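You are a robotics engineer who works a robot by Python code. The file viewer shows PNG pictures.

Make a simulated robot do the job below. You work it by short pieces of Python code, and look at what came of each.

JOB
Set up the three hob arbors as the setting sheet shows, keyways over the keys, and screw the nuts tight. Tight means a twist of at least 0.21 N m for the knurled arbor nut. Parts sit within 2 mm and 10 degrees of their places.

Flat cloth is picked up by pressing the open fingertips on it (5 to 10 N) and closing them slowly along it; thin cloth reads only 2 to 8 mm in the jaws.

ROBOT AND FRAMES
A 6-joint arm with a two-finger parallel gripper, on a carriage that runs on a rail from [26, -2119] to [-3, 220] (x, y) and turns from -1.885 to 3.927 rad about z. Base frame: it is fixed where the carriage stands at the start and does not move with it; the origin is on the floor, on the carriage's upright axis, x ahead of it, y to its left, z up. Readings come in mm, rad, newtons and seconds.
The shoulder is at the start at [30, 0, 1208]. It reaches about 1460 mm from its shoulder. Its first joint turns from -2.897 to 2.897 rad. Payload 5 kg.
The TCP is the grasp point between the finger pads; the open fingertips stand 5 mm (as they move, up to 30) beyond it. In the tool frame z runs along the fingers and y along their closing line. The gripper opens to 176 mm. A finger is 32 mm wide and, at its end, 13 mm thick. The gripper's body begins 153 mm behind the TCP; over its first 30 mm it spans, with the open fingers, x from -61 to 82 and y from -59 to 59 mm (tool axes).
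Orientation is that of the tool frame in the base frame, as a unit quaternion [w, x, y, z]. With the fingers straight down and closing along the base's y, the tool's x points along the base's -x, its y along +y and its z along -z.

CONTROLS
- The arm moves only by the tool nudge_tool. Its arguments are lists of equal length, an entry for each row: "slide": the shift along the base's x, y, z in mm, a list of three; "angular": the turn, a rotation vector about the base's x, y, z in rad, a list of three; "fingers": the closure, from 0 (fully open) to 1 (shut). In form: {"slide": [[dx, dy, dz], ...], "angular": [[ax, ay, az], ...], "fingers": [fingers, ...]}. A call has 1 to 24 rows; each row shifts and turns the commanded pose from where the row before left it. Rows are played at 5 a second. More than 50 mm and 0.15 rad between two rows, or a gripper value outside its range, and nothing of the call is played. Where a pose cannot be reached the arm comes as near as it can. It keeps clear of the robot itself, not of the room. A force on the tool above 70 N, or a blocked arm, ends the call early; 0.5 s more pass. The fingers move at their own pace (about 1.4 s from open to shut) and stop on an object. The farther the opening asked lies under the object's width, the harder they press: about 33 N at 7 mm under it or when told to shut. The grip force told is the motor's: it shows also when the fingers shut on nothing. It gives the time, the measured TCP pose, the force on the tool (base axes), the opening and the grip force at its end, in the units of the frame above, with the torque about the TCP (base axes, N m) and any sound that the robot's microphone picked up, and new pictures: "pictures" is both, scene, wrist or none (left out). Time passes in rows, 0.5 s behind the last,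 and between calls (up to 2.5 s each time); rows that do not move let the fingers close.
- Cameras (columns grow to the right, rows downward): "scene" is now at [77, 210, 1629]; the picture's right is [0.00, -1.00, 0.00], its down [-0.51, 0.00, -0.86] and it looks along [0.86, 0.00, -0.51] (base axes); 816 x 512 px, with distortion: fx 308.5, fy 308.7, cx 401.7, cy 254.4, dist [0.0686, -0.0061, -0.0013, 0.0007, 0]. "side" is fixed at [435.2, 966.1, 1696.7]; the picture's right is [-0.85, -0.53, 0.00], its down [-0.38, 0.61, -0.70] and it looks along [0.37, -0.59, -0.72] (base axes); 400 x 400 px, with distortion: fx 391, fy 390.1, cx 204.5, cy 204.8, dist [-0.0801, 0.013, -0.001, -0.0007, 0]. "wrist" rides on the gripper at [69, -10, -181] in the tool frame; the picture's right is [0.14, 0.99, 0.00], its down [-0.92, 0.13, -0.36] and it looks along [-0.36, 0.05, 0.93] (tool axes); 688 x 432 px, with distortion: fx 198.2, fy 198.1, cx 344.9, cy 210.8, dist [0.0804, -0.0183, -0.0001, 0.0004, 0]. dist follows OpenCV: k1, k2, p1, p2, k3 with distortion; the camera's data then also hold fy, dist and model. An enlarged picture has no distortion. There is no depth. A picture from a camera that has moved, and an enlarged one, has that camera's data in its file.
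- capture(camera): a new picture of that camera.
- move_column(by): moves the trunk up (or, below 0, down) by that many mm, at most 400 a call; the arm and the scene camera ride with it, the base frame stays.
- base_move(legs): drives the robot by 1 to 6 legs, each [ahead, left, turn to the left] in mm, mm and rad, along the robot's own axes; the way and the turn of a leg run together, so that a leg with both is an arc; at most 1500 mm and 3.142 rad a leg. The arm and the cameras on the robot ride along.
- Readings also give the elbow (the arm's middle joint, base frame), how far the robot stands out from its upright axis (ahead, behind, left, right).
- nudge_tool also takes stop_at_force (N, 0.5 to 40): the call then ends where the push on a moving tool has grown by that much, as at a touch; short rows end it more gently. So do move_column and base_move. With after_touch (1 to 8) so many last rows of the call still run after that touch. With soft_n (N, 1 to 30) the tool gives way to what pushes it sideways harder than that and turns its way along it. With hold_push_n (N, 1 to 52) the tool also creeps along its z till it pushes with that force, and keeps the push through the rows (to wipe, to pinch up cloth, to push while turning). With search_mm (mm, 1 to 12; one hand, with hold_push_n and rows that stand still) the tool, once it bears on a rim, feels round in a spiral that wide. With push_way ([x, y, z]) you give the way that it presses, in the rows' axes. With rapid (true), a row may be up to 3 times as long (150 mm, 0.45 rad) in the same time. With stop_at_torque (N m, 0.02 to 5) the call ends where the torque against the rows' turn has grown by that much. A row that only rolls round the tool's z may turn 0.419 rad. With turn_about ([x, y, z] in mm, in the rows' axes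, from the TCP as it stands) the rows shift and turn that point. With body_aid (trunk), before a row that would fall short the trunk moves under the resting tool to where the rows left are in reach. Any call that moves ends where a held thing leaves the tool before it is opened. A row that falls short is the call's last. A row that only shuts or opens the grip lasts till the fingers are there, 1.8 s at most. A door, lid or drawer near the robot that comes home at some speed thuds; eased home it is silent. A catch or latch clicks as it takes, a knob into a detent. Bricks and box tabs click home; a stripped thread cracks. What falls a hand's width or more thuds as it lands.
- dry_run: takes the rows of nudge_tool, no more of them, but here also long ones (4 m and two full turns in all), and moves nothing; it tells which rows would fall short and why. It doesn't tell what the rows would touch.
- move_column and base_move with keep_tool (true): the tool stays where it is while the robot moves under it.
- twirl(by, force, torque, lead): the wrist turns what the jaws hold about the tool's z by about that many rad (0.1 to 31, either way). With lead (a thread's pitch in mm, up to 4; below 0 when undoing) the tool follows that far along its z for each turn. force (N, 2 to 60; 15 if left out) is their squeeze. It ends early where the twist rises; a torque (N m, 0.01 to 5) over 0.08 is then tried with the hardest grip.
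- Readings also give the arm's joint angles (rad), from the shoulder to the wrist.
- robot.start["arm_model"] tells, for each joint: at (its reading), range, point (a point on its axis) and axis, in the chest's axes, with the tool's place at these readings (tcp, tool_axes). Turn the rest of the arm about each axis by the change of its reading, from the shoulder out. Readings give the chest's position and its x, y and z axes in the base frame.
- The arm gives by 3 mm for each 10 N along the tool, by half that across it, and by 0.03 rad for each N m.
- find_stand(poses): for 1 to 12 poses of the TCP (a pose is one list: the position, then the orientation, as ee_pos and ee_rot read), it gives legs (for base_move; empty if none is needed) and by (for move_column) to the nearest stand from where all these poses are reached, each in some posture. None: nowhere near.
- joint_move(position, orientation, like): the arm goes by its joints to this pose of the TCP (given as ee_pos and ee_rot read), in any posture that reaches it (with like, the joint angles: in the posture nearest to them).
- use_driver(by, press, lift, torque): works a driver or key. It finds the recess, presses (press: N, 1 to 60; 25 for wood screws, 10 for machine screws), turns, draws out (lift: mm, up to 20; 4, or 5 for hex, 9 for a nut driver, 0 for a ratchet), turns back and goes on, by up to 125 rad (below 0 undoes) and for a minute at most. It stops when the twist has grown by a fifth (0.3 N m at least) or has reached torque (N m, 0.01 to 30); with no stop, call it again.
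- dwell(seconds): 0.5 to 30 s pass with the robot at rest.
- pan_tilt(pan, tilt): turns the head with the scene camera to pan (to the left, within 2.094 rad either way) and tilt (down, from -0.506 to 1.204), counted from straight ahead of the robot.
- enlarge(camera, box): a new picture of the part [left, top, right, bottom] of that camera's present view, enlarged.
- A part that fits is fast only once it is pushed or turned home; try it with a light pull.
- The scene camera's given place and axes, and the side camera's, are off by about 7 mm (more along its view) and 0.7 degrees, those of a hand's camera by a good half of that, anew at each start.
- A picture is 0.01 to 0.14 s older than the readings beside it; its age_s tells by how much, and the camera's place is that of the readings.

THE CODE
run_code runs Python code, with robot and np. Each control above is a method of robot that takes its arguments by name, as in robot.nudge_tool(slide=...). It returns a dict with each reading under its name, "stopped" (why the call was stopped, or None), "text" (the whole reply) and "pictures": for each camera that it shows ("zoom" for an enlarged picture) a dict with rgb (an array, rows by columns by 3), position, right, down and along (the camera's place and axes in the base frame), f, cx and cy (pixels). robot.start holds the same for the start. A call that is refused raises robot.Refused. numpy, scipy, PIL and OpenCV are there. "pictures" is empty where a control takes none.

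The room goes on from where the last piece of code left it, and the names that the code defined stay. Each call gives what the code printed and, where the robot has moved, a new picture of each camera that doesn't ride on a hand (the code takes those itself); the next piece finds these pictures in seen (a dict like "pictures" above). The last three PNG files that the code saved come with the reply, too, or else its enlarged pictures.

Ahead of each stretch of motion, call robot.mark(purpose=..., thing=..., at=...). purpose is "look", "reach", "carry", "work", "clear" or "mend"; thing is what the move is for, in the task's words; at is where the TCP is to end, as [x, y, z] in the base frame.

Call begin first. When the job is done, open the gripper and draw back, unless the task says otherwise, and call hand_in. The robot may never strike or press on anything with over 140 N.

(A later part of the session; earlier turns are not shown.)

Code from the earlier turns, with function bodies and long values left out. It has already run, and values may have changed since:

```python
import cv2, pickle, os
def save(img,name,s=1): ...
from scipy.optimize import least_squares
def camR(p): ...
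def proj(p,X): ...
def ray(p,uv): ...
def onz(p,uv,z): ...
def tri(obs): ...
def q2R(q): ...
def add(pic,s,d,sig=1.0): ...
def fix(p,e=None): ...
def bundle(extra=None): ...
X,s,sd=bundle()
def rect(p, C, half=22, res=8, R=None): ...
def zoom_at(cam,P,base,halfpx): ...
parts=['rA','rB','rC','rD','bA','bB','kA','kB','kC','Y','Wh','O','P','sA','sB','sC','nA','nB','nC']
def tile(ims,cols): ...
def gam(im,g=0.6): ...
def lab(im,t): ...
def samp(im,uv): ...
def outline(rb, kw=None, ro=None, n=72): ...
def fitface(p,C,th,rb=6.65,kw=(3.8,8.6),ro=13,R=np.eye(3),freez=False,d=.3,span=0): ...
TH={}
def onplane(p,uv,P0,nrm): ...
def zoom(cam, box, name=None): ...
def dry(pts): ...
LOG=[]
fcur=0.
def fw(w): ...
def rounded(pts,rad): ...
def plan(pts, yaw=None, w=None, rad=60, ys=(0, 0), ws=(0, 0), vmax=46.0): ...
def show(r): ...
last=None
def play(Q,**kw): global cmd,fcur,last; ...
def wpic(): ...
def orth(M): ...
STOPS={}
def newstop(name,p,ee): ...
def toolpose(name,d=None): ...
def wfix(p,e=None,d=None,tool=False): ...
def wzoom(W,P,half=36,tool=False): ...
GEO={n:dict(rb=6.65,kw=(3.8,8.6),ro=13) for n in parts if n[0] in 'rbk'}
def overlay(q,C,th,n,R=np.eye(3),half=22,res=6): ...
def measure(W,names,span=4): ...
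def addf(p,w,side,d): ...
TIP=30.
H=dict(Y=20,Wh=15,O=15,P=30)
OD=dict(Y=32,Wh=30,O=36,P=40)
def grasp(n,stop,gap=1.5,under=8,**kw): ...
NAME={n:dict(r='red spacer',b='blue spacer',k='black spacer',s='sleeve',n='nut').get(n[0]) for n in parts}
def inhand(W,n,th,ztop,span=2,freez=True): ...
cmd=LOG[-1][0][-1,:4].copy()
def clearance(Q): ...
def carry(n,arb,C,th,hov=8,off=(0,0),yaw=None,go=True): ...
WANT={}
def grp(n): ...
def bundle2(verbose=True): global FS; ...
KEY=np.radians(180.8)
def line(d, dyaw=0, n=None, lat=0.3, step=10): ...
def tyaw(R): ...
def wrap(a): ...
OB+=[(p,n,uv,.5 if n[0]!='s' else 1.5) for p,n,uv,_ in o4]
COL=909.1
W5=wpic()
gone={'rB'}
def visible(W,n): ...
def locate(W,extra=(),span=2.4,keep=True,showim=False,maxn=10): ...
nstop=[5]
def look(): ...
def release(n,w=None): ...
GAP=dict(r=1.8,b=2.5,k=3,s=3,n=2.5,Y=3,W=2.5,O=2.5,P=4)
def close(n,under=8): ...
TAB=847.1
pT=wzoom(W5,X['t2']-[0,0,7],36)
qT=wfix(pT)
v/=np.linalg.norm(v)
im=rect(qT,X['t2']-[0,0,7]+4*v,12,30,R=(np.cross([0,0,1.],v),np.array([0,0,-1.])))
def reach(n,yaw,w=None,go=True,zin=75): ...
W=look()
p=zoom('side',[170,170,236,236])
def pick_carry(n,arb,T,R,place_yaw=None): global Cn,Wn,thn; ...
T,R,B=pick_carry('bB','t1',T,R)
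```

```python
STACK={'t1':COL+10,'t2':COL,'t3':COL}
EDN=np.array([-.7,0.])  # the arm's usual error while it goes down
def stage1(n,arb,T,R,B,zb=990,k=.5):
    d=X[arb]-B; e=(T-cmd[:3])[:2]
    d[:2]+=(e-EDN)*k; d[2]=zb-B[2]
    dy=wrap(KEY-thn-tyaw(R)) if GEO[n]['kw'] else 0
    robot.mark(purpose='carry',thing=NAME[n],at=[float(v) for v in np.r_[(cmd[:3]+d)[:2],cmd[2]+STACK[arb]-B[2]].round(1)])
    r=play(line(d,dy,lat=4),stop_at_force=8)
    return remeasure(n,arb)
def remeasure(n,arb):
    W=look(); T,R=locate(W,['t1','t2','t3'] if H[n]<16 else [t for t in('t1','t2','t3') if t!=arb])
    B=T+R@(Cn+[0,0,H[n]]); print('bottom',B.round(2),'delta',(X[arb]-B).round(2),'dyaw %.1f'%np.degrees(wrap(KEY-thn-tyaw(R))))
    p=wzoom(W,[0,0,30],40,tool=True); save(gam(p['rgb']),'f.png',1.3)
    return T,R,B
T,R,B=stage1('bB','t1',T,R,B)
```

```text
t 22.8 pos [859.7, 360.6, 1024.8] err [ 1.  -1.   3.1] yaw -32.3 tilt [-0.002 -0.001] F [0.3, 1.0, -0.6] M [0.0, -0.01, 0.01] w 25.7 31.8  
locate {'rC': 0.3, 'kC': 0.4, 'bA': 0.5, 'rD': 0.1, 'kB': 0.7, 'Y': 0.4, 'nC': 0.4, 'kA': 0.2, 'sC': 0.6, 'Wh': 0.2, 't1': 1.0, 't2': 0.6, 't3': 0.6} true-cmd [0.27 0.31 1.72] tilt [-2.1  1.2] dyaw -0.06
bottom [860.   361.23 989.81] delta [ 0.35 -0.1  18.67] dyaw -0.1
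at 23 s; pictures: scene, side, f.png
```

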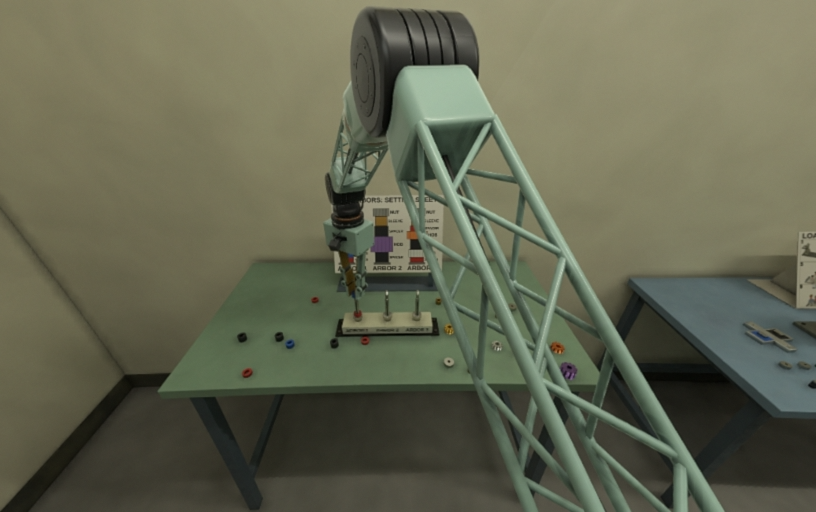

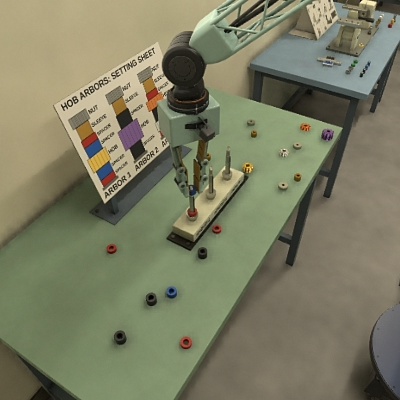

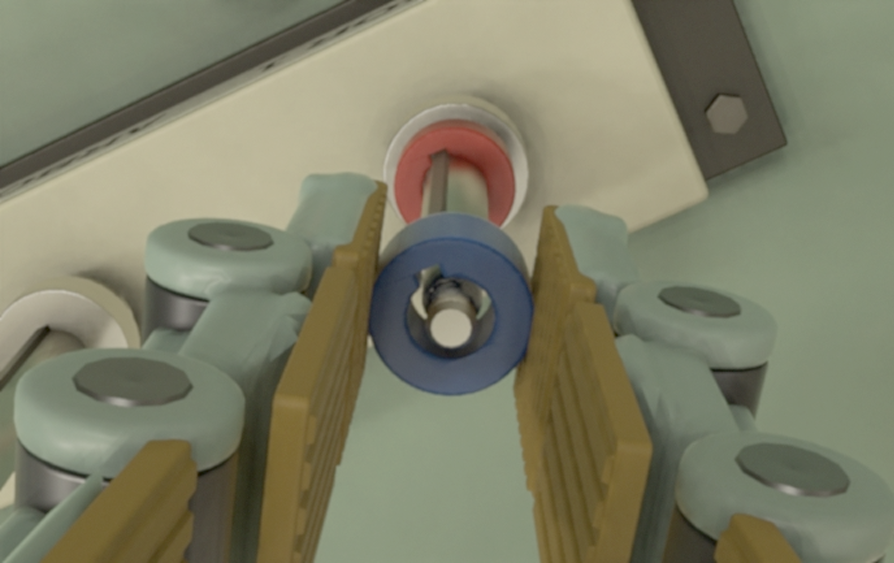

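```python
def stage2(n,arb,T,R,B,extra=1.2,f=10):
    d=X[arb]-B; d[2]=STACK[arb]-B[2]-extra
    dy=wrap(KEY-thn-tyaw(R)) if GEO[n]['kw'] else 0
    if abs(dy)<.01: dy=0
    robot.mark(purpose='carry',thing=NAME[n],at=[float(v) for v in (cmd[:3]+d).round(1)])
    r=play(line(d,dy,lat=3),stop_at_force=f)
    W=look(); T,R=locate(W,[t for t in('t1','t2','t3') if t!=arb])
    B=T+R@(Cn+[0,0,H[n]]); print('bottom',B.round(2),'above seat %.2f'%(B[2]-STACK[arb]))
    p=wzoom(W,[0,0,20],40,tool=True); save(gam(p['rgb']),'f.png',1.3)
    return T,R,B,r
T,R,B,r=stage2('bB','t1',T,R,B)
```

```text
t 26.6 pos [858.9, 361.6, 953.9] err [-0.1  0.1  4.1] yaw -32.3 tilt [-0.002 -0.001] F [0.2, -0.4, 0.5] M [0.04, -0.01, 0.0] w 25.7 32.0 STOP stopped in row 9: the force on the tool changed by as much as was asked; the commanded pose now lies on the row's line, as far along as the tool got 
clock: 26.6
ee_pos: [858.9, 361.6, 953.9]
ee_rot: [-0.001, 0.278, 0.96, -0.001]
ft_force: [0.2, -0.4, 0.5]
moment: [0.04, -0.01, 0.0]
gripper_width: 25.7
finger_force: 32.0
joint angles: [-0.41, 0.894, 0.0, 1.443, 0.002, 0.805, 0.974]
elbow: [518.7, 211.9, 1580.3]
joints allow a turn about the tool's z of: [1.92, -3.84]
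trunk travel left (down, up): [-175.0, 175.0]
robot x, y, heading: [1.3, 0.8, -0.007]
stands out: [929.0, 247.0, 452.0, 2351.0]
chest position: [-0.2, 0.2, 1207.9]
chest axes: [[1.0, 0.0, 0.0], [0.0, 1.0, 0.0], [0.0, 0.0, 1.0]]
head pan, tilt: [0.0, 0.541]
stopped in row 9: the force on the tool changed by as much as was asked; the commanded pose now lies on the row's line, as far along as the tool got
locate {'rC': 0.7, 'kC': 0.5, 'bA': 0.6, 'rD': 0.4, 'kB': 0.6, 'Y': 0.4, 'nC': 0.3, 'sC': 0.2, 'Wh': 0.2} true-cmd [-0.01  0.24 -1.21] tilt [-1.6  1.4] dyaw -0.03
bottom [859.95 361.2  919.03] above seat -0.07
at 27 s; pictures: scene, side, f.png
```

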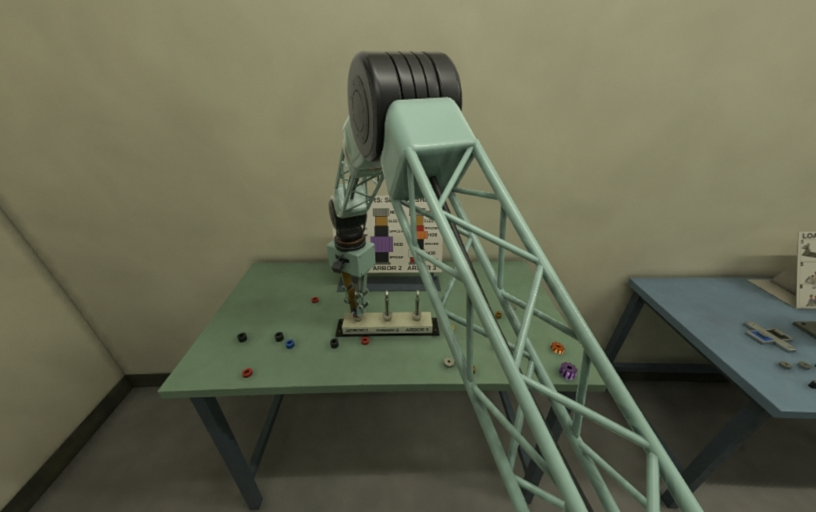

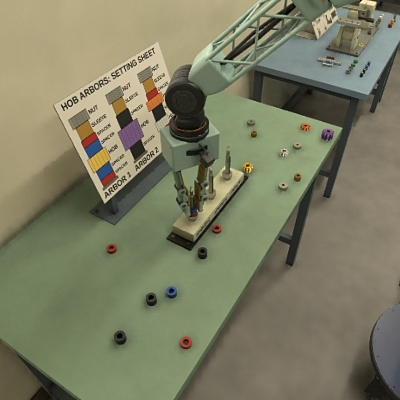

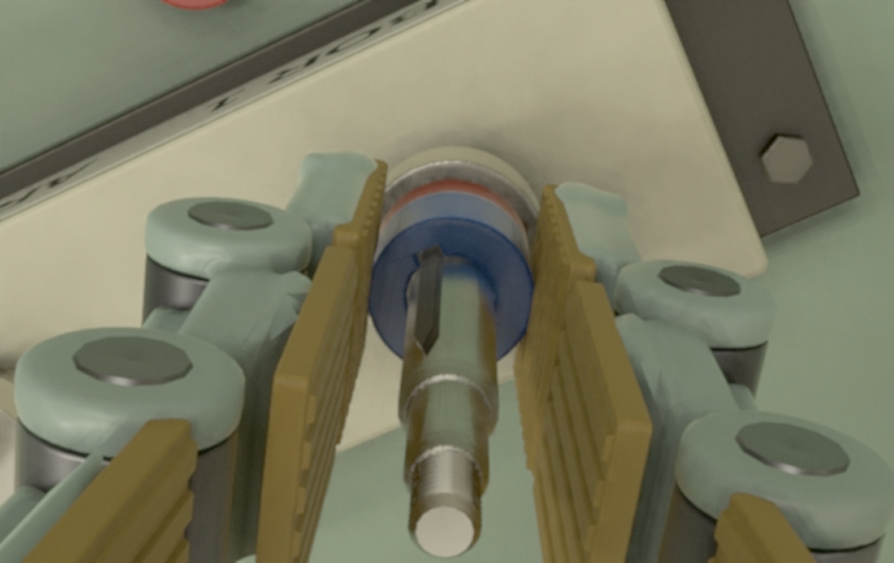

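```python
cmd=np.r_[LOG[-1][0][-1,:2],T[2]-.3,LOG[-1][0][-1,3]]
import re
def play(Q,**kw):
    global cmd,fcur,last
    D=np.diff(Q,axis=0)
    for i in range(0,len(D),24):
        d=D[i:i+24]
        r=robot.nudge_tool(slide=d[:,:3].tolist(),angular=[[0,0,float(a)] for a in d[:,3]],fingers=[float(np.clip(f,0,1)) for f in Q[i+1:i+25,4]],**kw)
        last=r; LOG.append((Q,kw,r))
        cmd=Q[min(i+24,len(D)),:4].copy(); fcur=float(Q[min(i+24,len(D)),4])
        if r['stopped']:
            m=re.search(r'row (\d+)',r['stopped']); k=i+int(m.group(1)) if m else len(D)
            a,b=Q[k-1],Q[k]; v=b[:3]-a[:3]
            t=np.clip((np.array(r['ee_pos'])-a[:3])@v/max(v@v,1e-9),-1,1) if v@v>1e-6 else 1
            cmd=(a+(b-a)*t)[:4]; fcur=float(b[4]); break
    show(r)
    extra=[l for l in r['text'].split('\n') if any(w in l.lower() for w in('sound','heard','click','thud','crack'))]
    if extra: print(extra)
    return r
def done_next(n,arb,nxt,yaw,w=None):
    release(n); STACK[arb]+=H[n]
    r=reach(nxt,yaw,w=w)
    W=look(); T,R=locate(W); print('part in tool',(R.T@(X[nxt]-T)).round(2),'tip gap %.1f'%(T[2]-30-TAB))
    p=wzoom(W,[0,0,15],40,tool=True); save(gam(p['rgb']),'f.png',1.2)
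    return T,R
T,R=done_next('bB','t1','Y',-87.4)
```

```text
t 27.3 pos [858.9, 361.6, 953.9] err [-0.1  0.1  1.5] yaw -32.3 tilt [-0.002 -0.001] F [0.9, -0.9, -0.6] M [0.03, -0.02, -0.02] w 43.6 0.2  
rows 16 clear 8.8 fwd 250.0
t 31.0 pos [847.5, 48.8, 881.0] err [ 0.9 -1.8  0.9] yaw -87.7 tilt [ 0.001 -0.001] F [-1.1, 0.7, 1.0] M [-0.01, -0.06, 0.01] w 54.1 0.1  
locate {'Y': 1.1, 'nC': 0.5, 'sA': 0.6} true-cmd [ 1.14 -1.31 -0.37] tilt [-0.1 -1.8] dyaw -0.14
part in tool [ 0.79 -1.41 12.6 ] tip gap 2.6
at 31 s; pictures: scene, side, f.png
```

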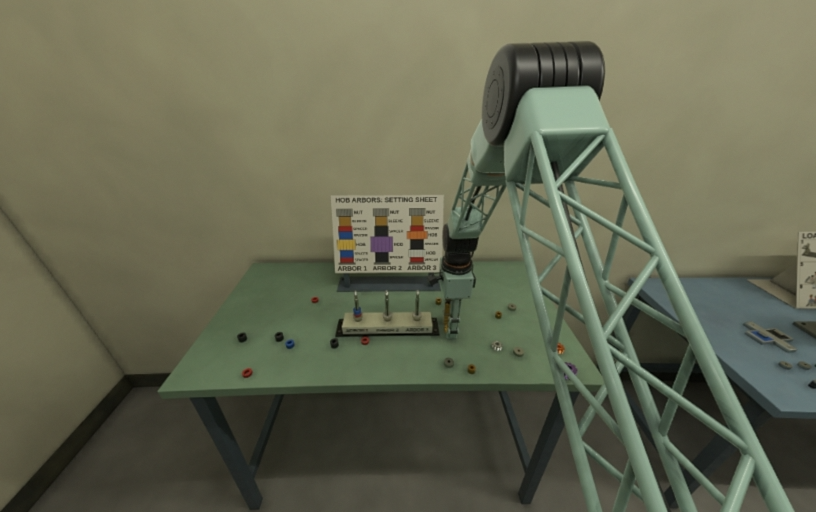

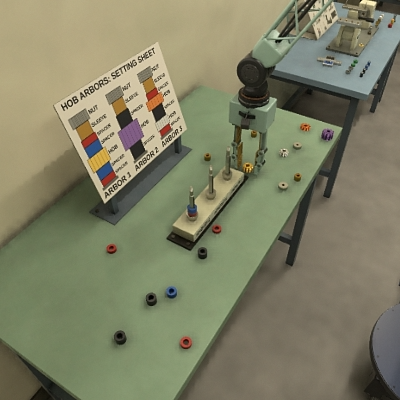

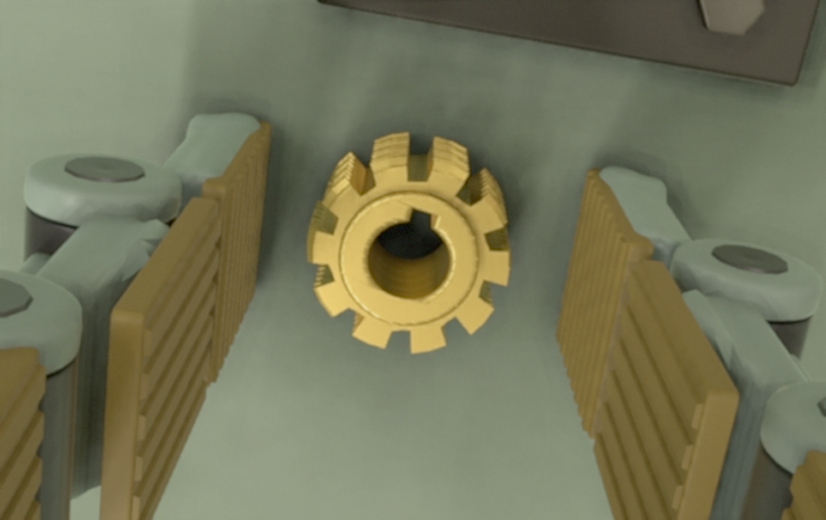

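```python
def pick_carry(n,arb,T,R,place_yaw=None,hov=7):
    global Cn,thn,Wn
    Pt=R.T@(X[n]-T); gone.add(n); close(n)
    W=look()
    Cn,thn,im,p=inhand(W,n,TH[n]-tyaw(R),Pt[2],freez=False,span=2.4)
    keyed=GEO[n]['kw'] is not None
    WANT[n]=np.degrees(wrap(KEY-TH[n])) if keyed else 0
    carry(n,arb,Cn,thn,hov=hov,off=(0,0),yaw=None if keyed else place_yaw)
    Wn=look(); i=arb[1]
    C2,th2,im2,p=inhand(Wn,n,thn,Cn[2],freez=False,span=2.4)
    Cn=(C2*2+Cn)/3; thn=(th2+thn)/2
    T,R=locate(Wn,[t for t in('t1','t2','t3') if t!=arb],showim=False)
    B=T+R@(Cn+[0,0,H[n]]); print('bottom',B.round(2),'delta',(X[arb]-B).round(2),'dyaw %.1f'%np.degrees(wrap(KEY-thn-tyaw(R))))
    p=wzoom(Wn,[0,0,50],44,tool=True)
    save(np.hstack([im,im2]),'m.png'); save(gam(p['rgb']),'f.png',1.3)
    return T,R,B
T,R,B=pick_carry('Y','t1',T,R)
```

```text
t 31.7 pos [847.5, 48.8, 881.1] err [ 0.9 -1.8  1. ] yaw -87.7 tilt [ 0.001 -0.001] F [-0.6, -0.3, -0.1] M [0.01, -0.02, -0.02] w 32.9 28.5  
in hand Y [ 0.86  0.07 12.6 ] keyway rel 174.1 sc 10.8
rows 14 clear 5.4 yaw 6.7 tgt [ 861.2  361.2 1048.1] back 270.0
t 35.0 pos [860.8, 361.4, 1050.3] err [-0.4  0.2  2.2] yaw 6.4 tilt [-0.002 -0.   ] F [-0.3, -0.1, -0.3] M [0.01, -0.08, 0.01] w 32.9 28.1  
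in hand Y [ 0.92 -0.01 12.6 ] keyway rel 171.9 sc 7.3
locate {'rC': 0.3, 'kC': 0.6, 'bA': 0.5, 'kB': 0.2, 'sA': 0.4, 'rA': 0.4, 'kA': 0.8, 'sB': 0.2, 't2': 0.4, 't3': 0.1} true-cmd [-0.61  0.46  1.48] tilt [-2.4 -2.8] dyaw -0.25
bottom [ 859.64  361.45 1016.96] delta [ 0.72 -0.32 -8.49] dyaw 1.3
at 35 s; pictures: scene, side, m.png, f.png
```

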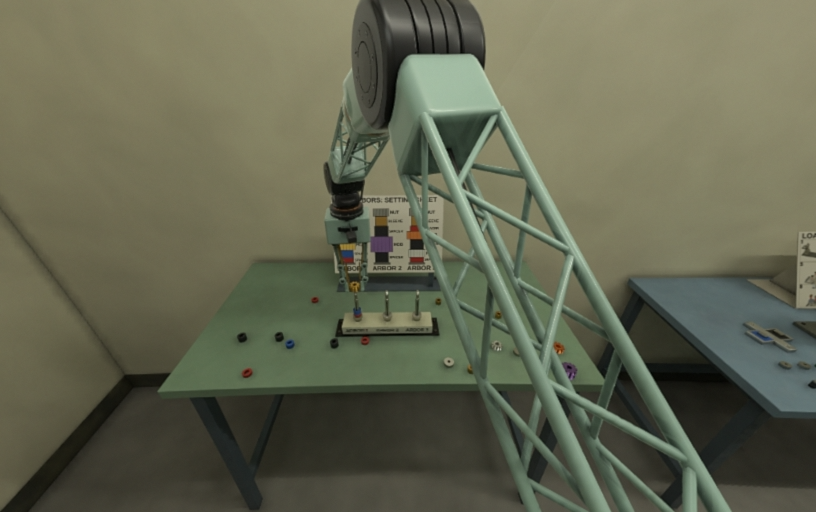

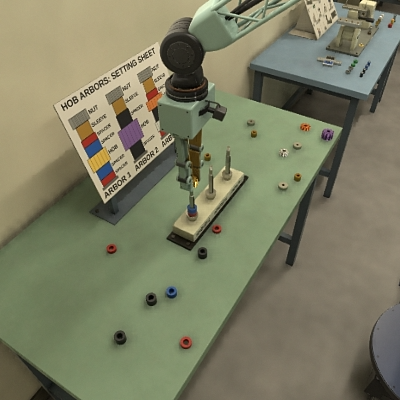

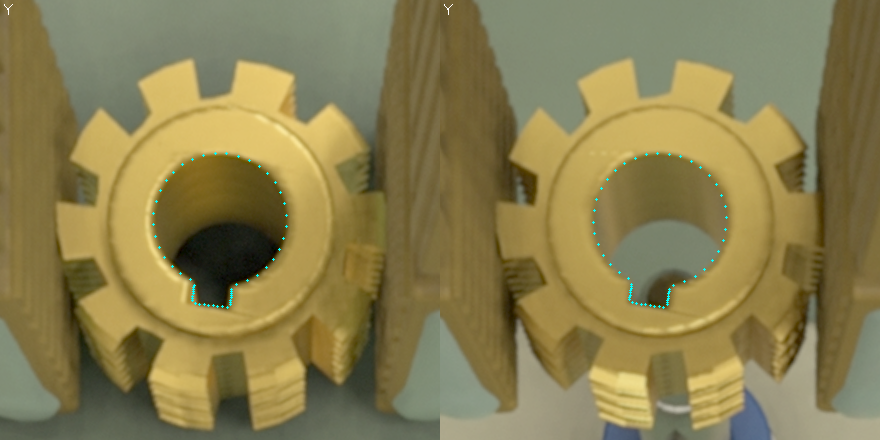

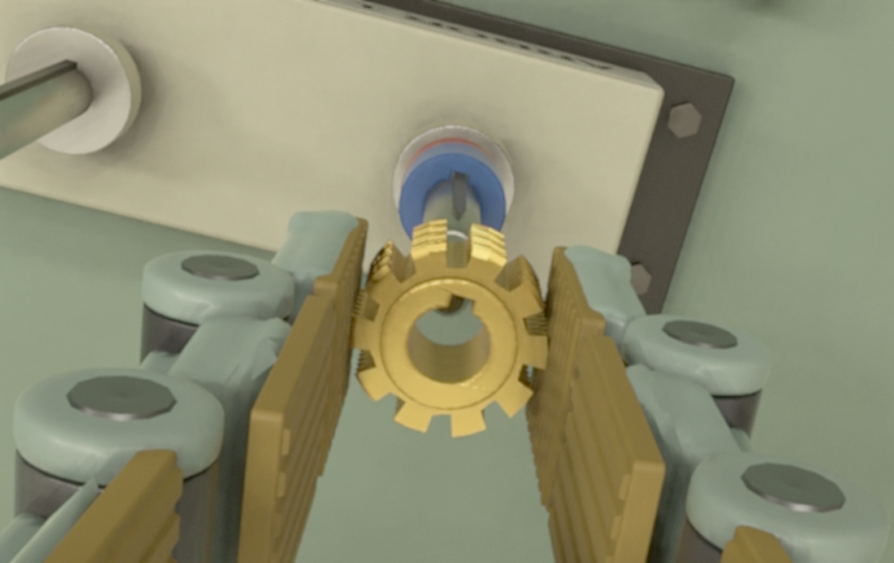

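```python
thn=np.radians(172.2); EDN=np.array([-.3,.1])
def insert(n,arb,T,R,B,extra=.6,f=10,k=.5):
    d=X[arb]-B; e=(T-cmd[:3]); d[:2]+=(e[:2]-EDN)*k
    d[2]=STACK[arb]-B[2]-extra+(e[2]-1.6)
    dy=wrap(KEY-thn-tyaw(R)) if GEO[n]['kw'] else 0
    robot.mark(purpose='carry',thing=NAME[n],at=[float(v) for v in (cmd[:3]+d).round(1)])
    r=play(line(d,dy,lat=4),stop_at_force=f)
    W=look(); T,R=locate(W,[t for t in('t1','t2','t3') if t!=arb])
    B=T+R@(Cn+[0,0,H[n]]); print('bottom',B.round(2),'off axis',(B-X[arb])[:2].round(2),'above seat %.2f'%(B[2]-STACK[arb]))
    if r['stopped']: cmd[2]=T[2]-.3
    p=wzoom(W,[0,0,20],40,tool=True); save(gam(p['rgb']),'f.png',1.3)
    return T,R,B,r
T,R,B,r=insert('Y','t1',T,R,B)
```

```text
t 38.6 pos [861.2, 359.2, 967.1] err [-0.6 -1.8  2.6] yaw 8.7 tilt [-0.004  0.004] F [-3.8, 3.8, 3.7] M [0.1, 0.1, 0.0] w 32.9 28.0  
locate {'rC': 0.5, 'kC': 0.1, 'bA': 0.5, 'kB': 0.6, 'sA': 0.5, 'rA': 0.4, 'kA': 0.4, 't2': 0.4, 't3': 0.3} true-cmd [-0.15 -0.03  2.24] tilt [-4.4  1.9] dyaw -0.08
bottom [860.59 360.94 934.14] off axis [ 0.24 -0.2 ] above seat 0.04
at 39 s; pictures: scene, side, f.png
```

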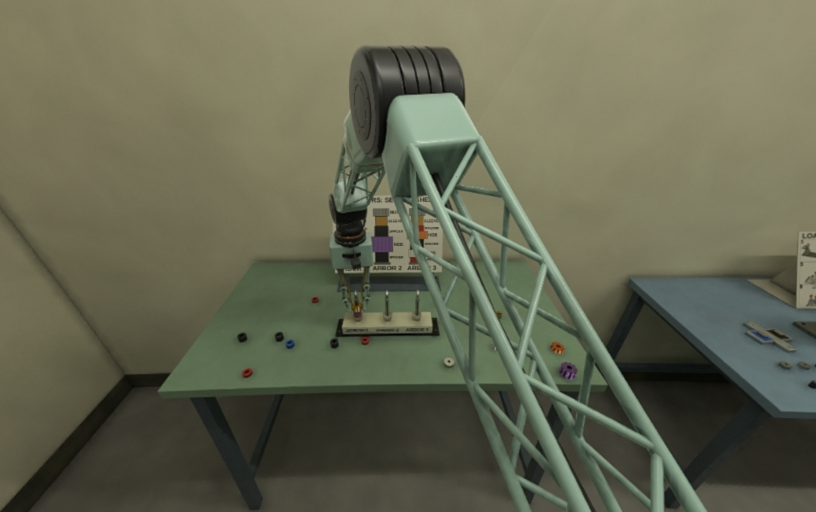

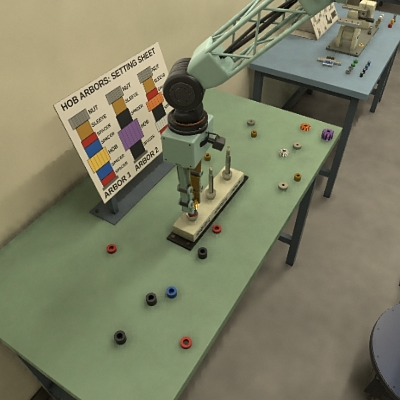

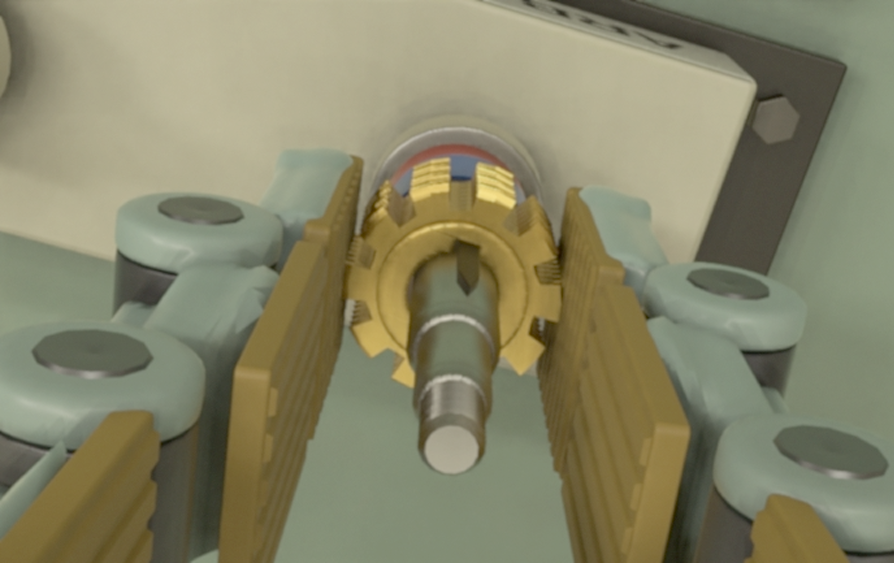

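```python
T,R=done_next('Y','t1','bA',-85)
Pt=R.T@(X['bA']-T)
if abs(Pt[0])<3 and abs(Pt[1])<3 and not last['stopped']:
    T,R,B=pick_carry('bA','t1',T,R)
```

```text
t 40.0 pos [860.9, 359.3, 967.1] err [-0.9 -1.7  2.6] yaw 8.6 tilt [0. 0.] F [0.3, -0.1, 0.6] M [0.04, 0.0, -0.01] w 49.5 0.1  
rows 16 clear 21.0 fwd 60.0
t 43.5 pos [784.0, 571.5, 879.9] err [-0.7 -1.8  0.3] yaw -85.2 tilt [-0.001 -0.004] F [-0.3, -0.1, -0.4] M [-0.03, 0.01, 0.02] w 48.0 0.0  
locate {'bA': 1.5, 'kB': 0.5, 'rA': 0.5, 'rD': 0.1} true-cmd [-0.93 -0.74  0.39] tilt [-0.9 -3.4] dyaw -0.18
part in tool [ 0.15  0.66 17.89] tip gap 2.9
t 44.3 pos [784.2, 571.4, 879.9] err [-0.5 -1.9  0.3] yaw -85.2 tilt [ 0.    -0.003] F [-0.8, -0.5, -0.3] M [0.02, 0.02, 0.04] w 25.6 22.2  
in hand bA [ 0.17 -0.05 17.89] keyway rel 187.6 sc 6.0
rows 13 clear 7.9 yaw -6.8 tgt [ 860.5  361.2 1048.4] back 70.0
t 47.4 pos [860.5, 360.8, 1048.0] err [-0.  -0.4 -0.4] yaw -7.0 tilt [-0.004  0.002] F [0.3, 1.1, -1.1] M [0.01, 0.0, 0.03] w 25.6 31.6  
in hand bA [ 0.32 -0.04 17.89] keyway rel 187.5 sc 7.1
locate {'rC': 0.2, 'kC': 0.5, 'kB': 0.1, 'sA': 0.3, 'nC': 0.4, 'rA': 0.4, 'kA': 0.1, 'sC': 0.4, 'Wh': 0.7, 'sB': 0.1, 't2': 0.3, 't3': 0.3} true-cmd [ 0.13  0.03 -0.33] tilt [-4.4 -0. ] dyaw -0.12
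bottom [ 860.25  361.19 1015.15] delta [ 0.11 -0.05 -6.68] dyaw 0.2
at 47 s; pictures: scene, side, m.png, f.png
```

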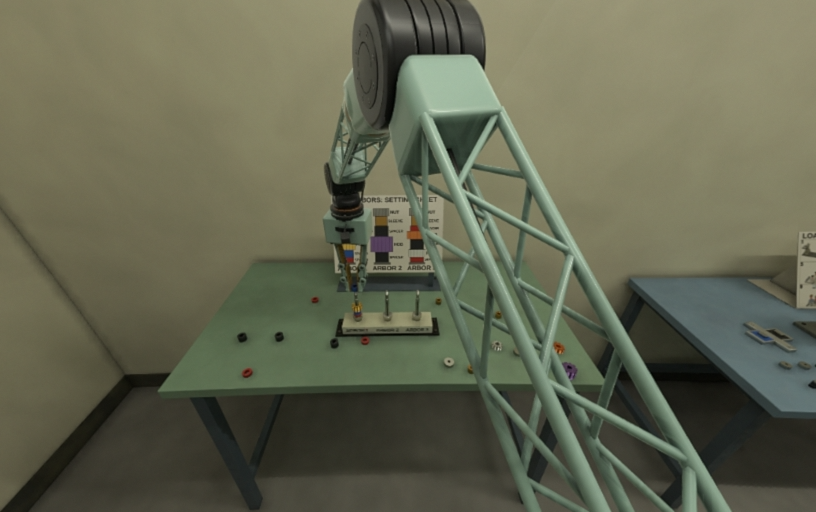

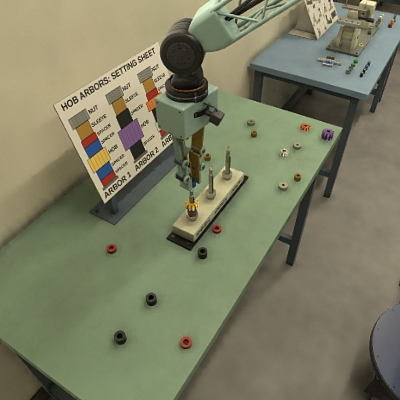

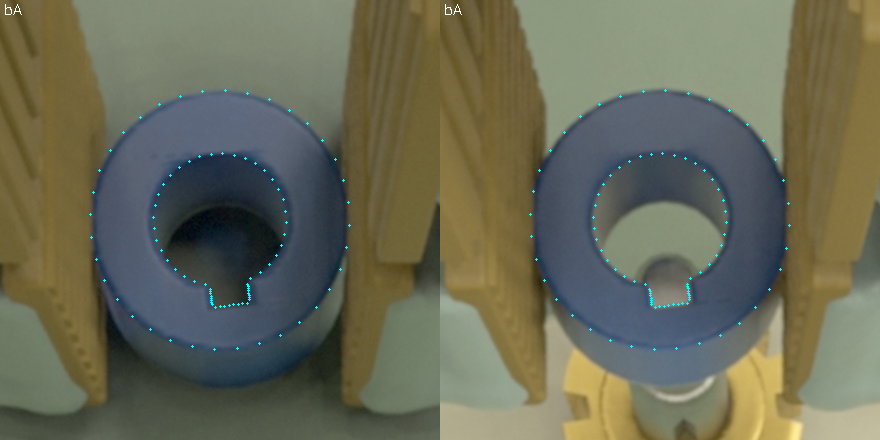

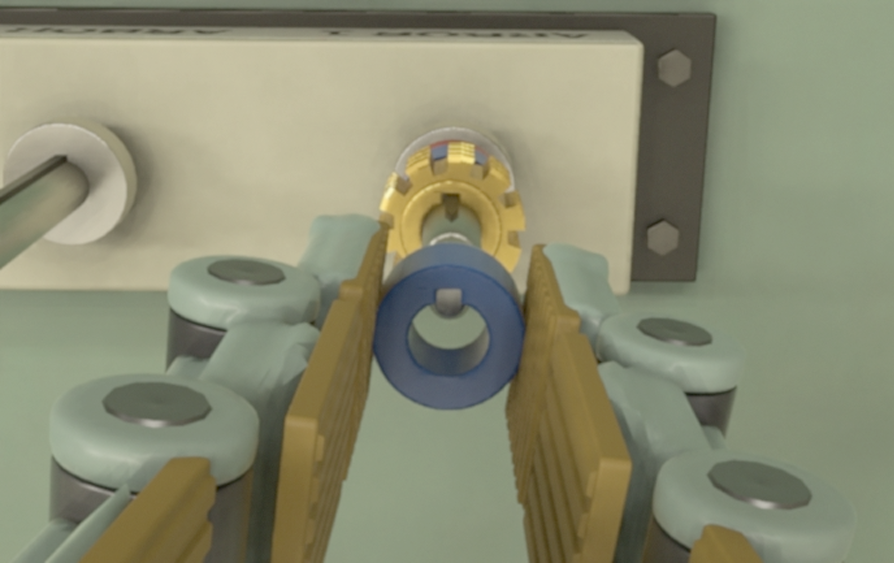

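```python
EDN=np.array([0.,0.])
def cycle(n,arb,nxt,narb,yaw,place_yaw=None):
    global T,R,B
    T,R,B,r=insert(n,arb,T,R,B)
    os.replace('f.png','seat.png')
    if abs(B[2]-STACK[arb])>1.3 or np.linalg.norm(r['ft_force'])>14: print('NOT SEATED?'); return
    T,R=done_next(n,arb,nxt,yaw)
    Pt=R.T@(X[nxt]-T)
    if abs(Pt[0])<3 and abs(Pt[1])<3 and not last['stopped'] and np.linalg.norm(last['ft_force'])<4:
        T,R,B=pick_carry(nxt,narb,T,R,place_yaw)
    else: print('CHECK GRASP')
cycle('bA','t1','rD','t1',-55)
```

```text
t 50.2 pos [861.0, 360.6, 987.2] err [ 0.3 -0.5  2.4] yaw -6.4 tilt [-0.002  0.002] F [-0.3, 3.1, 2.1] M [0.05, -0.03, -0.03] w 25.6 32.4  
locate {'rC': 0.1, 'kC': 0.5, 'kB': 0.3, 'sA': 0.5, 'nC': 0.5, 'rA': 0.5, 'kA': 0.7, 't2': 0.8, 't3': 0.4} true-cmd [-0.17 -0.44  1.89] tilt [-3.   2.3] dyaw 0.14
bottom [860.16 360.76 953.79] off axis [-0.19 -0.38] above seat -0.31
t 51.4 pos [861.0, 360.7, 987.2] err [ 0.3 -0.4  2.4] yaw -6.4 tilt [-0.002  0.002] F [0.0, 0.3, 0.0] M [0.01, -0.02, -0.01] w 43.7 0.1  
rows 13 clear 14.0 fwd 60.0
t 54.6 pos [1004.2, 545.1, 880.2] err [-0.9 -2.3  1.3] yaw -54.8 tilt [0. 0.] F [-0.1, -0.1, 2.0] M [0.0, -0.08, 0.01] w 47.8 0.1  
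locate {'rD': 0.2, 'kC': 0.2, 'rC': 0.2} true-cmd [-0.47 -0.59  0.77] tilt [-1.6  0. ] dyaw 0.08
part in tool [-0.13  0.17 22.52] tip gap 2.6
t 55.8 pos [1005.8, 544.5, 879.9] err [ 0.7 -2.9  1. ] yaw -54.8 tilt [0. 0.] F [0.7, 0.2, 0.1] M [-0.01, -0.01, 0.01] w 26.1 32.6  
in hand rD [-0.06 -0.05 22.52] keyway rel 170.9 sc 5.7
rows 11 clear 7.5 yaw 9.9 tgt [ 860.3  361.2 1048. ] back 70.0
t 58.5 pos [861.4, 358.5, 1048.5] err [ 1.1 -2.7  0.5] yaw 9.6 tilt [-0.006 -0.002] F [-0.3, 0.5, -0.1] M [0.01, -0.02, -0.05] w 26.1 31.8  
in hand rD [-0.05 -0.05 22.52] keyway rel 167.3 sc 7.1
locate {'rC': 0.7, 'kC': 0.4, 'kB': 0.1, 'sA': 0.2, 'rA': 0.7, 'kA': 0.3, 'sB': 0.4, 't2': 1.0, 't3': 0.4} true-cmd [ 0.53 -2.68  1.5 ] tilt [-6.6 -3.4] dyaw -0.19
bottom [ 860.66  358.35 1016.98] delta [-0.31  2.79 -8.5 ] dyaw 2.0
at 58 s; pictures: scene, side, seat.png, m.png, f.png
```

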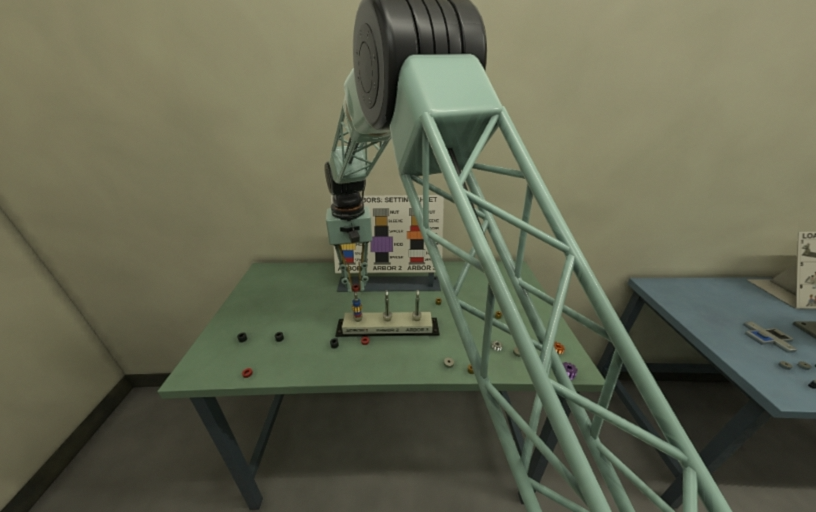

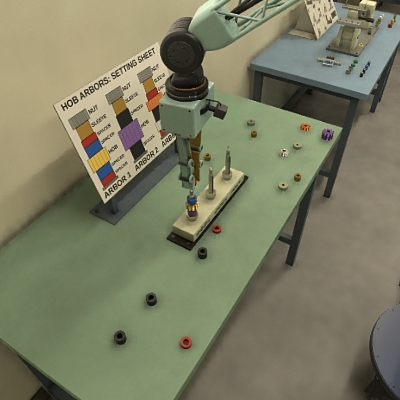

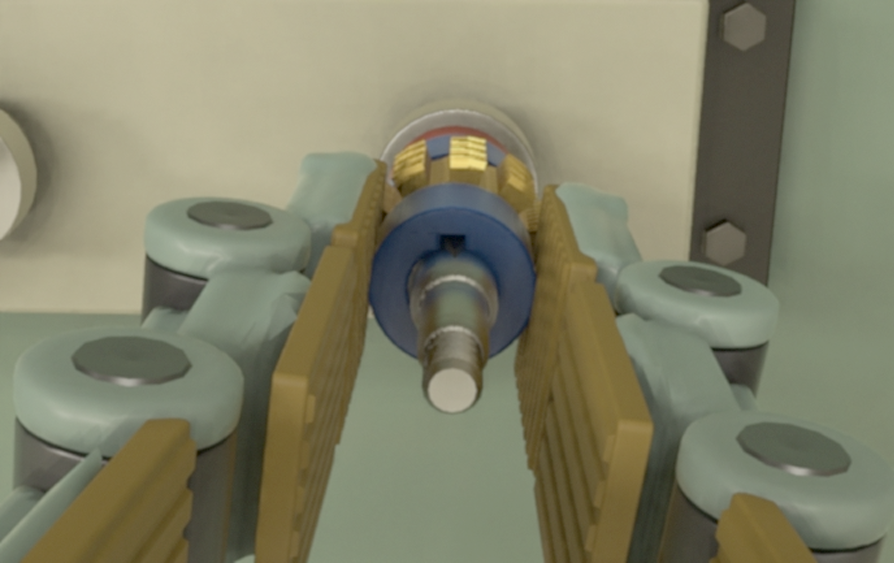

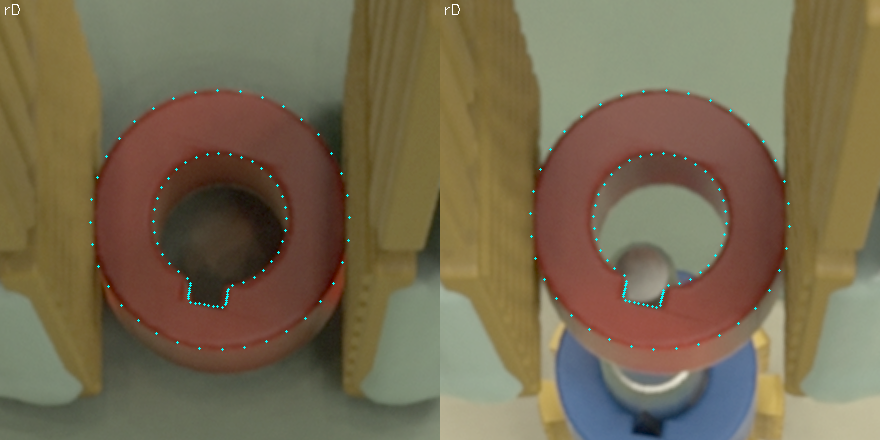

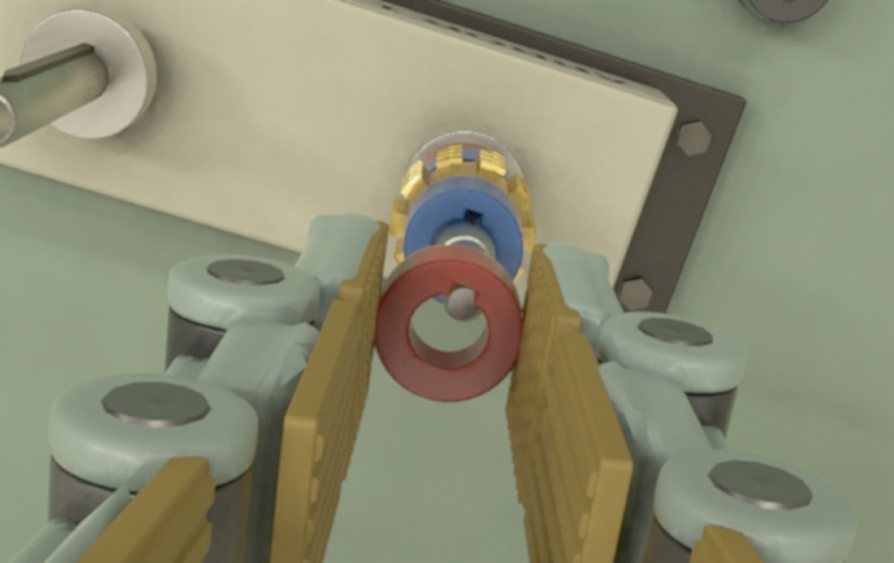

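```python
thn=np.radians(167.0)
T,R,B=stage1('rD','t1',T,R,B,k=.6)
if np.linalg.norm((X['t1']-B)[:2])<1.8 and not last['stopped']:
    T,R,B,r=insert('rD','t1',T,R,B,k=0)
```

```text
t 60.0 pos [862.7, 361.0, 1023.8] err [ 2.4 -1.4  2.8] yaw 13.9 tilt [-0.002 -0.004] F [0.0, -0.1, -0.6] M [0.01, -0.01, -0.01] w 26.1 31.9  
locate {'rC': 0.2, 'kC': 0.7, 'kB': 0.1, 'sA': 0.1, 'rA': 0.3, 'kA': 0.4, 't1': 1.0, 't2': 0.2, 't3': 0.3} true-cmd [ 1.01 -1.19  0.87] tilt [-0.9 -4.1] dyaw -0.26
bottom [861.34 361.   989.37] delta [-0.99  0.14 19.11] dyaw 0.1
t 61.2 pos [861.5, 361.0, 1002.5] err [ 2.2 -1.5  3.1] yaw 13.8 tilt [ 0.002 -0.004] F [4.0, -1.8, 3.4] M [0.02, -0.12, 0.0] w 26.1 31.9  
locate {'rC': 0.9, 'kC': 1.7, 'kB': 0.4, 'sA': 0.3, 'rA': 0.4, 'kA': 0.5, 't2': 0.3, 't3': 0.2} true-cmd [ 0.66 -1.11  1.48] tilt [ 2.4 -2.7] dyaw -0.34
bottom [860.11 361.26 968.38] off axis [-0.24  0.12] above seat -0.72
at 61 s; pictures: scene, side, f.png
```

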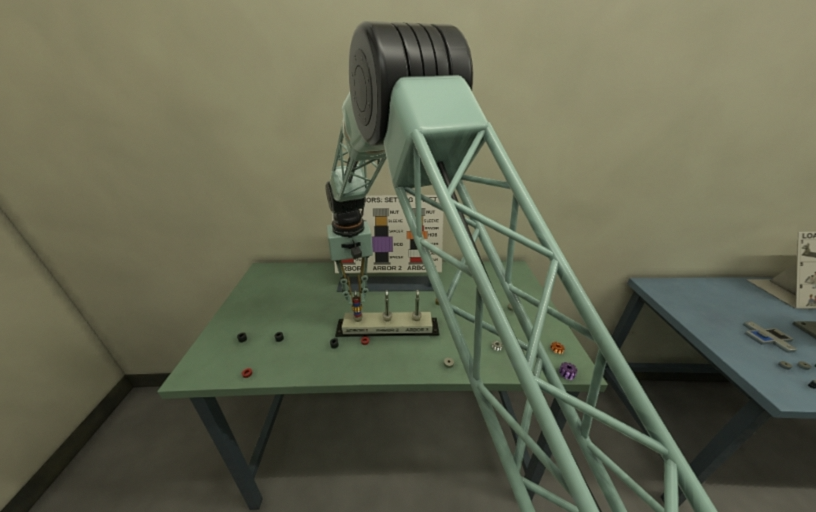

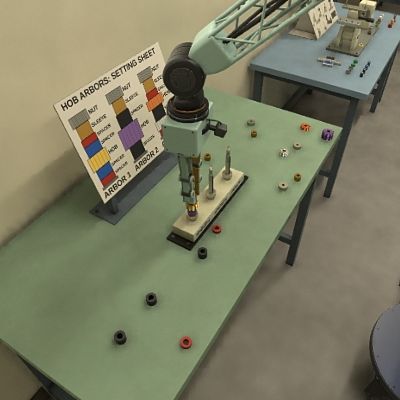

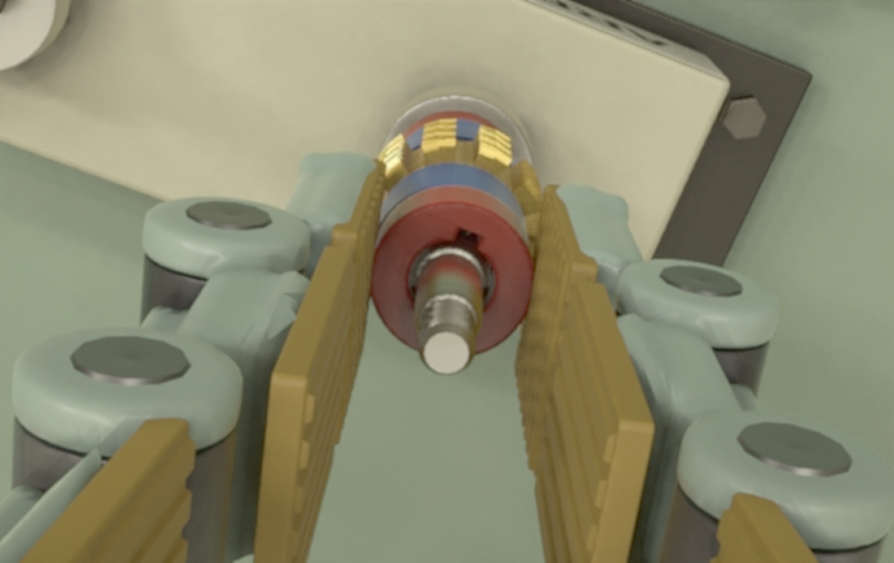

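```python
for a in STACK: STACK[a]-=.4
T,R=done_next('rD','t1','sC',0)
Pt=R.T@(X['sC']-T)
if abs(Pt[0])<3 and abs(Pt[1])<3 and not last['stopped']:
    T,R,B=pick_carry('sC','t1',T,R,place_yaw=0)
```

```text
t 62.4 pos [861.4, 360.9, 1002.4] err [ 2.1 -1.6  3. ] yaw 13.8 tilt [ 0.004 -0.003] F [0.8, -0.3, 1.0] M [-0.01, -0.01, -0.01] w 44.1 0.1  
rows 15 clear 9.2 fwd 60.0
t 65.7 pos [687.0, 7.3, 881.1] err [0.8 0.5 1. ] yaw -0.1 tilt [-0.002 -0.002] F [-0.7, 0.2, 0.1] M [0.04, -0.07, 0.01] w 44.1 0.0  
locate {'sC': 1.7, 'P': 1.2, 'O': 1.1} true-cmd [ 0.82  0.26 -0.39] tilt [-2.2 -1.2] dyaw -0.16
part in tool [ 1.08 -0.85 15.39] tip gap 2.6
t 67.2 pos [687.1, 6.3, 880.3] err [ 0.9 -0.5  0.2] yaw -0.1 tilt [-0.    -0.002] F [0.1, 0.0, 0.0] M [0.03, -0.03, -0.05] w 21.3 31.5  
in hand sC [ 0.58 -0.13 15.39] keyway rel 4.0 sc 6.3
rows 12 clear 7.7 yaw 0.0 tgt [ 860.9  361.3 1048.2] back 70.0
t 70.1 pos [860.8, 359.1, 1049.0] err [-0.1 -2.2  0.8] yaw -0.1 tilt [-0.    -0.002] F [-0.9, -0.4, -1.4] M [0.03, -0.04, 0.01] w 21.3 32.2  
in hand sC [ 0.83 -0.14 15.39] keyway rel 3.7 sc 6.6
locate {'rC': 0.3, 'kC': 0.4, 'kB': 0.1, 'sA': 0.6, 'nC': 0.4, 'rA': 0.4, 'kA': 0.3, 'Wh': 0.8, 'sB': 0.2, 'nA': 0.2, 't2': 0.3, 't3': 0.3} true-cmd [-0.42 -1.36  1.23] tilt [-3.  -0.9] dyaw -0.10
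bottom [ 859.67  359.74 1016.71] delta [ 0.69  1.39 -8.23] dyaw 177.1
at 70 s; pictures: scene, side, m.png, f.png
```

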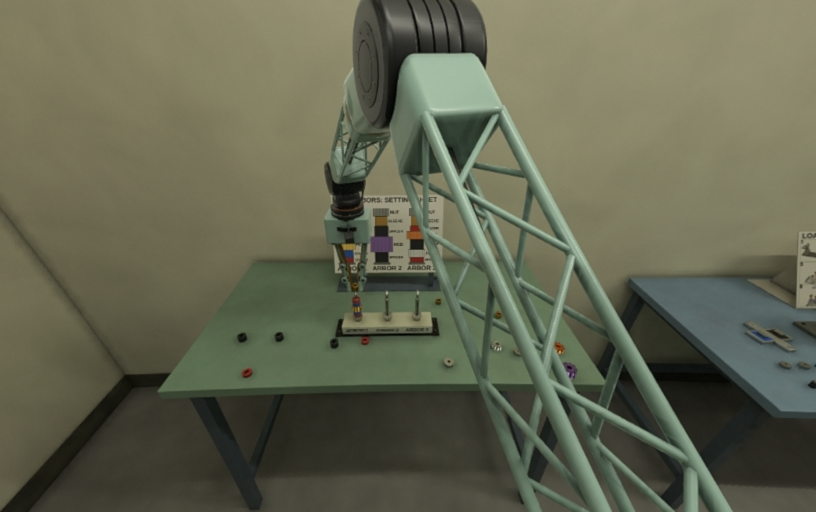

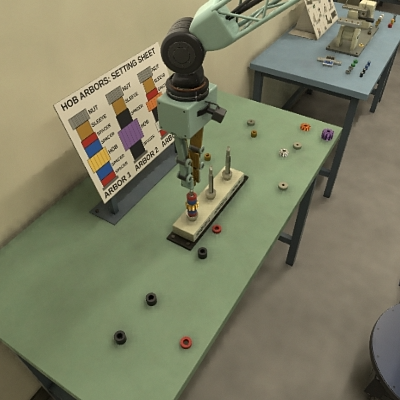

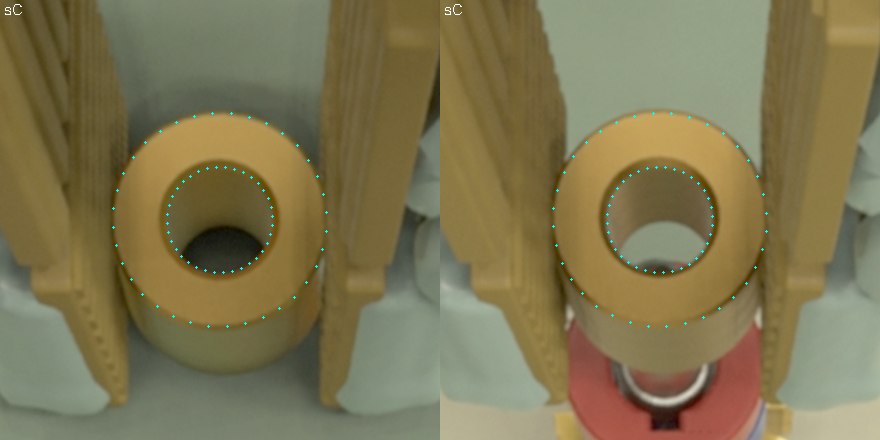

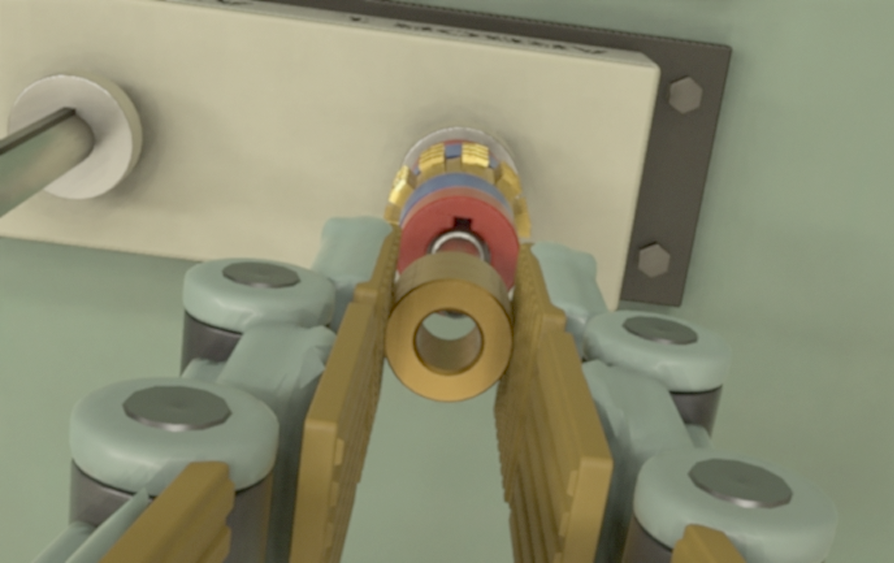

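```python
Cn=np.array([.85,-.1,14.7])
for n in('sA','sB','sC'): H[n]=18
B=T+R@(Cn+[0,0,18])
T,R,B,r=insert('sC','t1',T,R,B,k=.45)
```

```text
t 71.9 pos [861.2, 360.8, 1013.1] err [-0.3 -1.2  3.9] yaw -0.1 tilt [-0.    -0.002] F [-1.6, 0.7, 5.7] M [-0.01, 0.04, -0.01] w 21.3 32.0  
locate {'rC': 0.3, 'kC': 0.6, 'kB': 0.4, 'sA': 0.2, 'nC': 0.4, 'rA': 0.6, 'kA': 0.2, 't2': 0.8, 't3': 0.9} true-cmd [-0.33 -1.07  2.89] tilt [-3.8 -0.9] dyaw -0.10
bottom [860.23 360.81 979.39] off axis [-0.13 -0.32] above seat 0.69
at 72 s; pictures: scene, side, f.png
```

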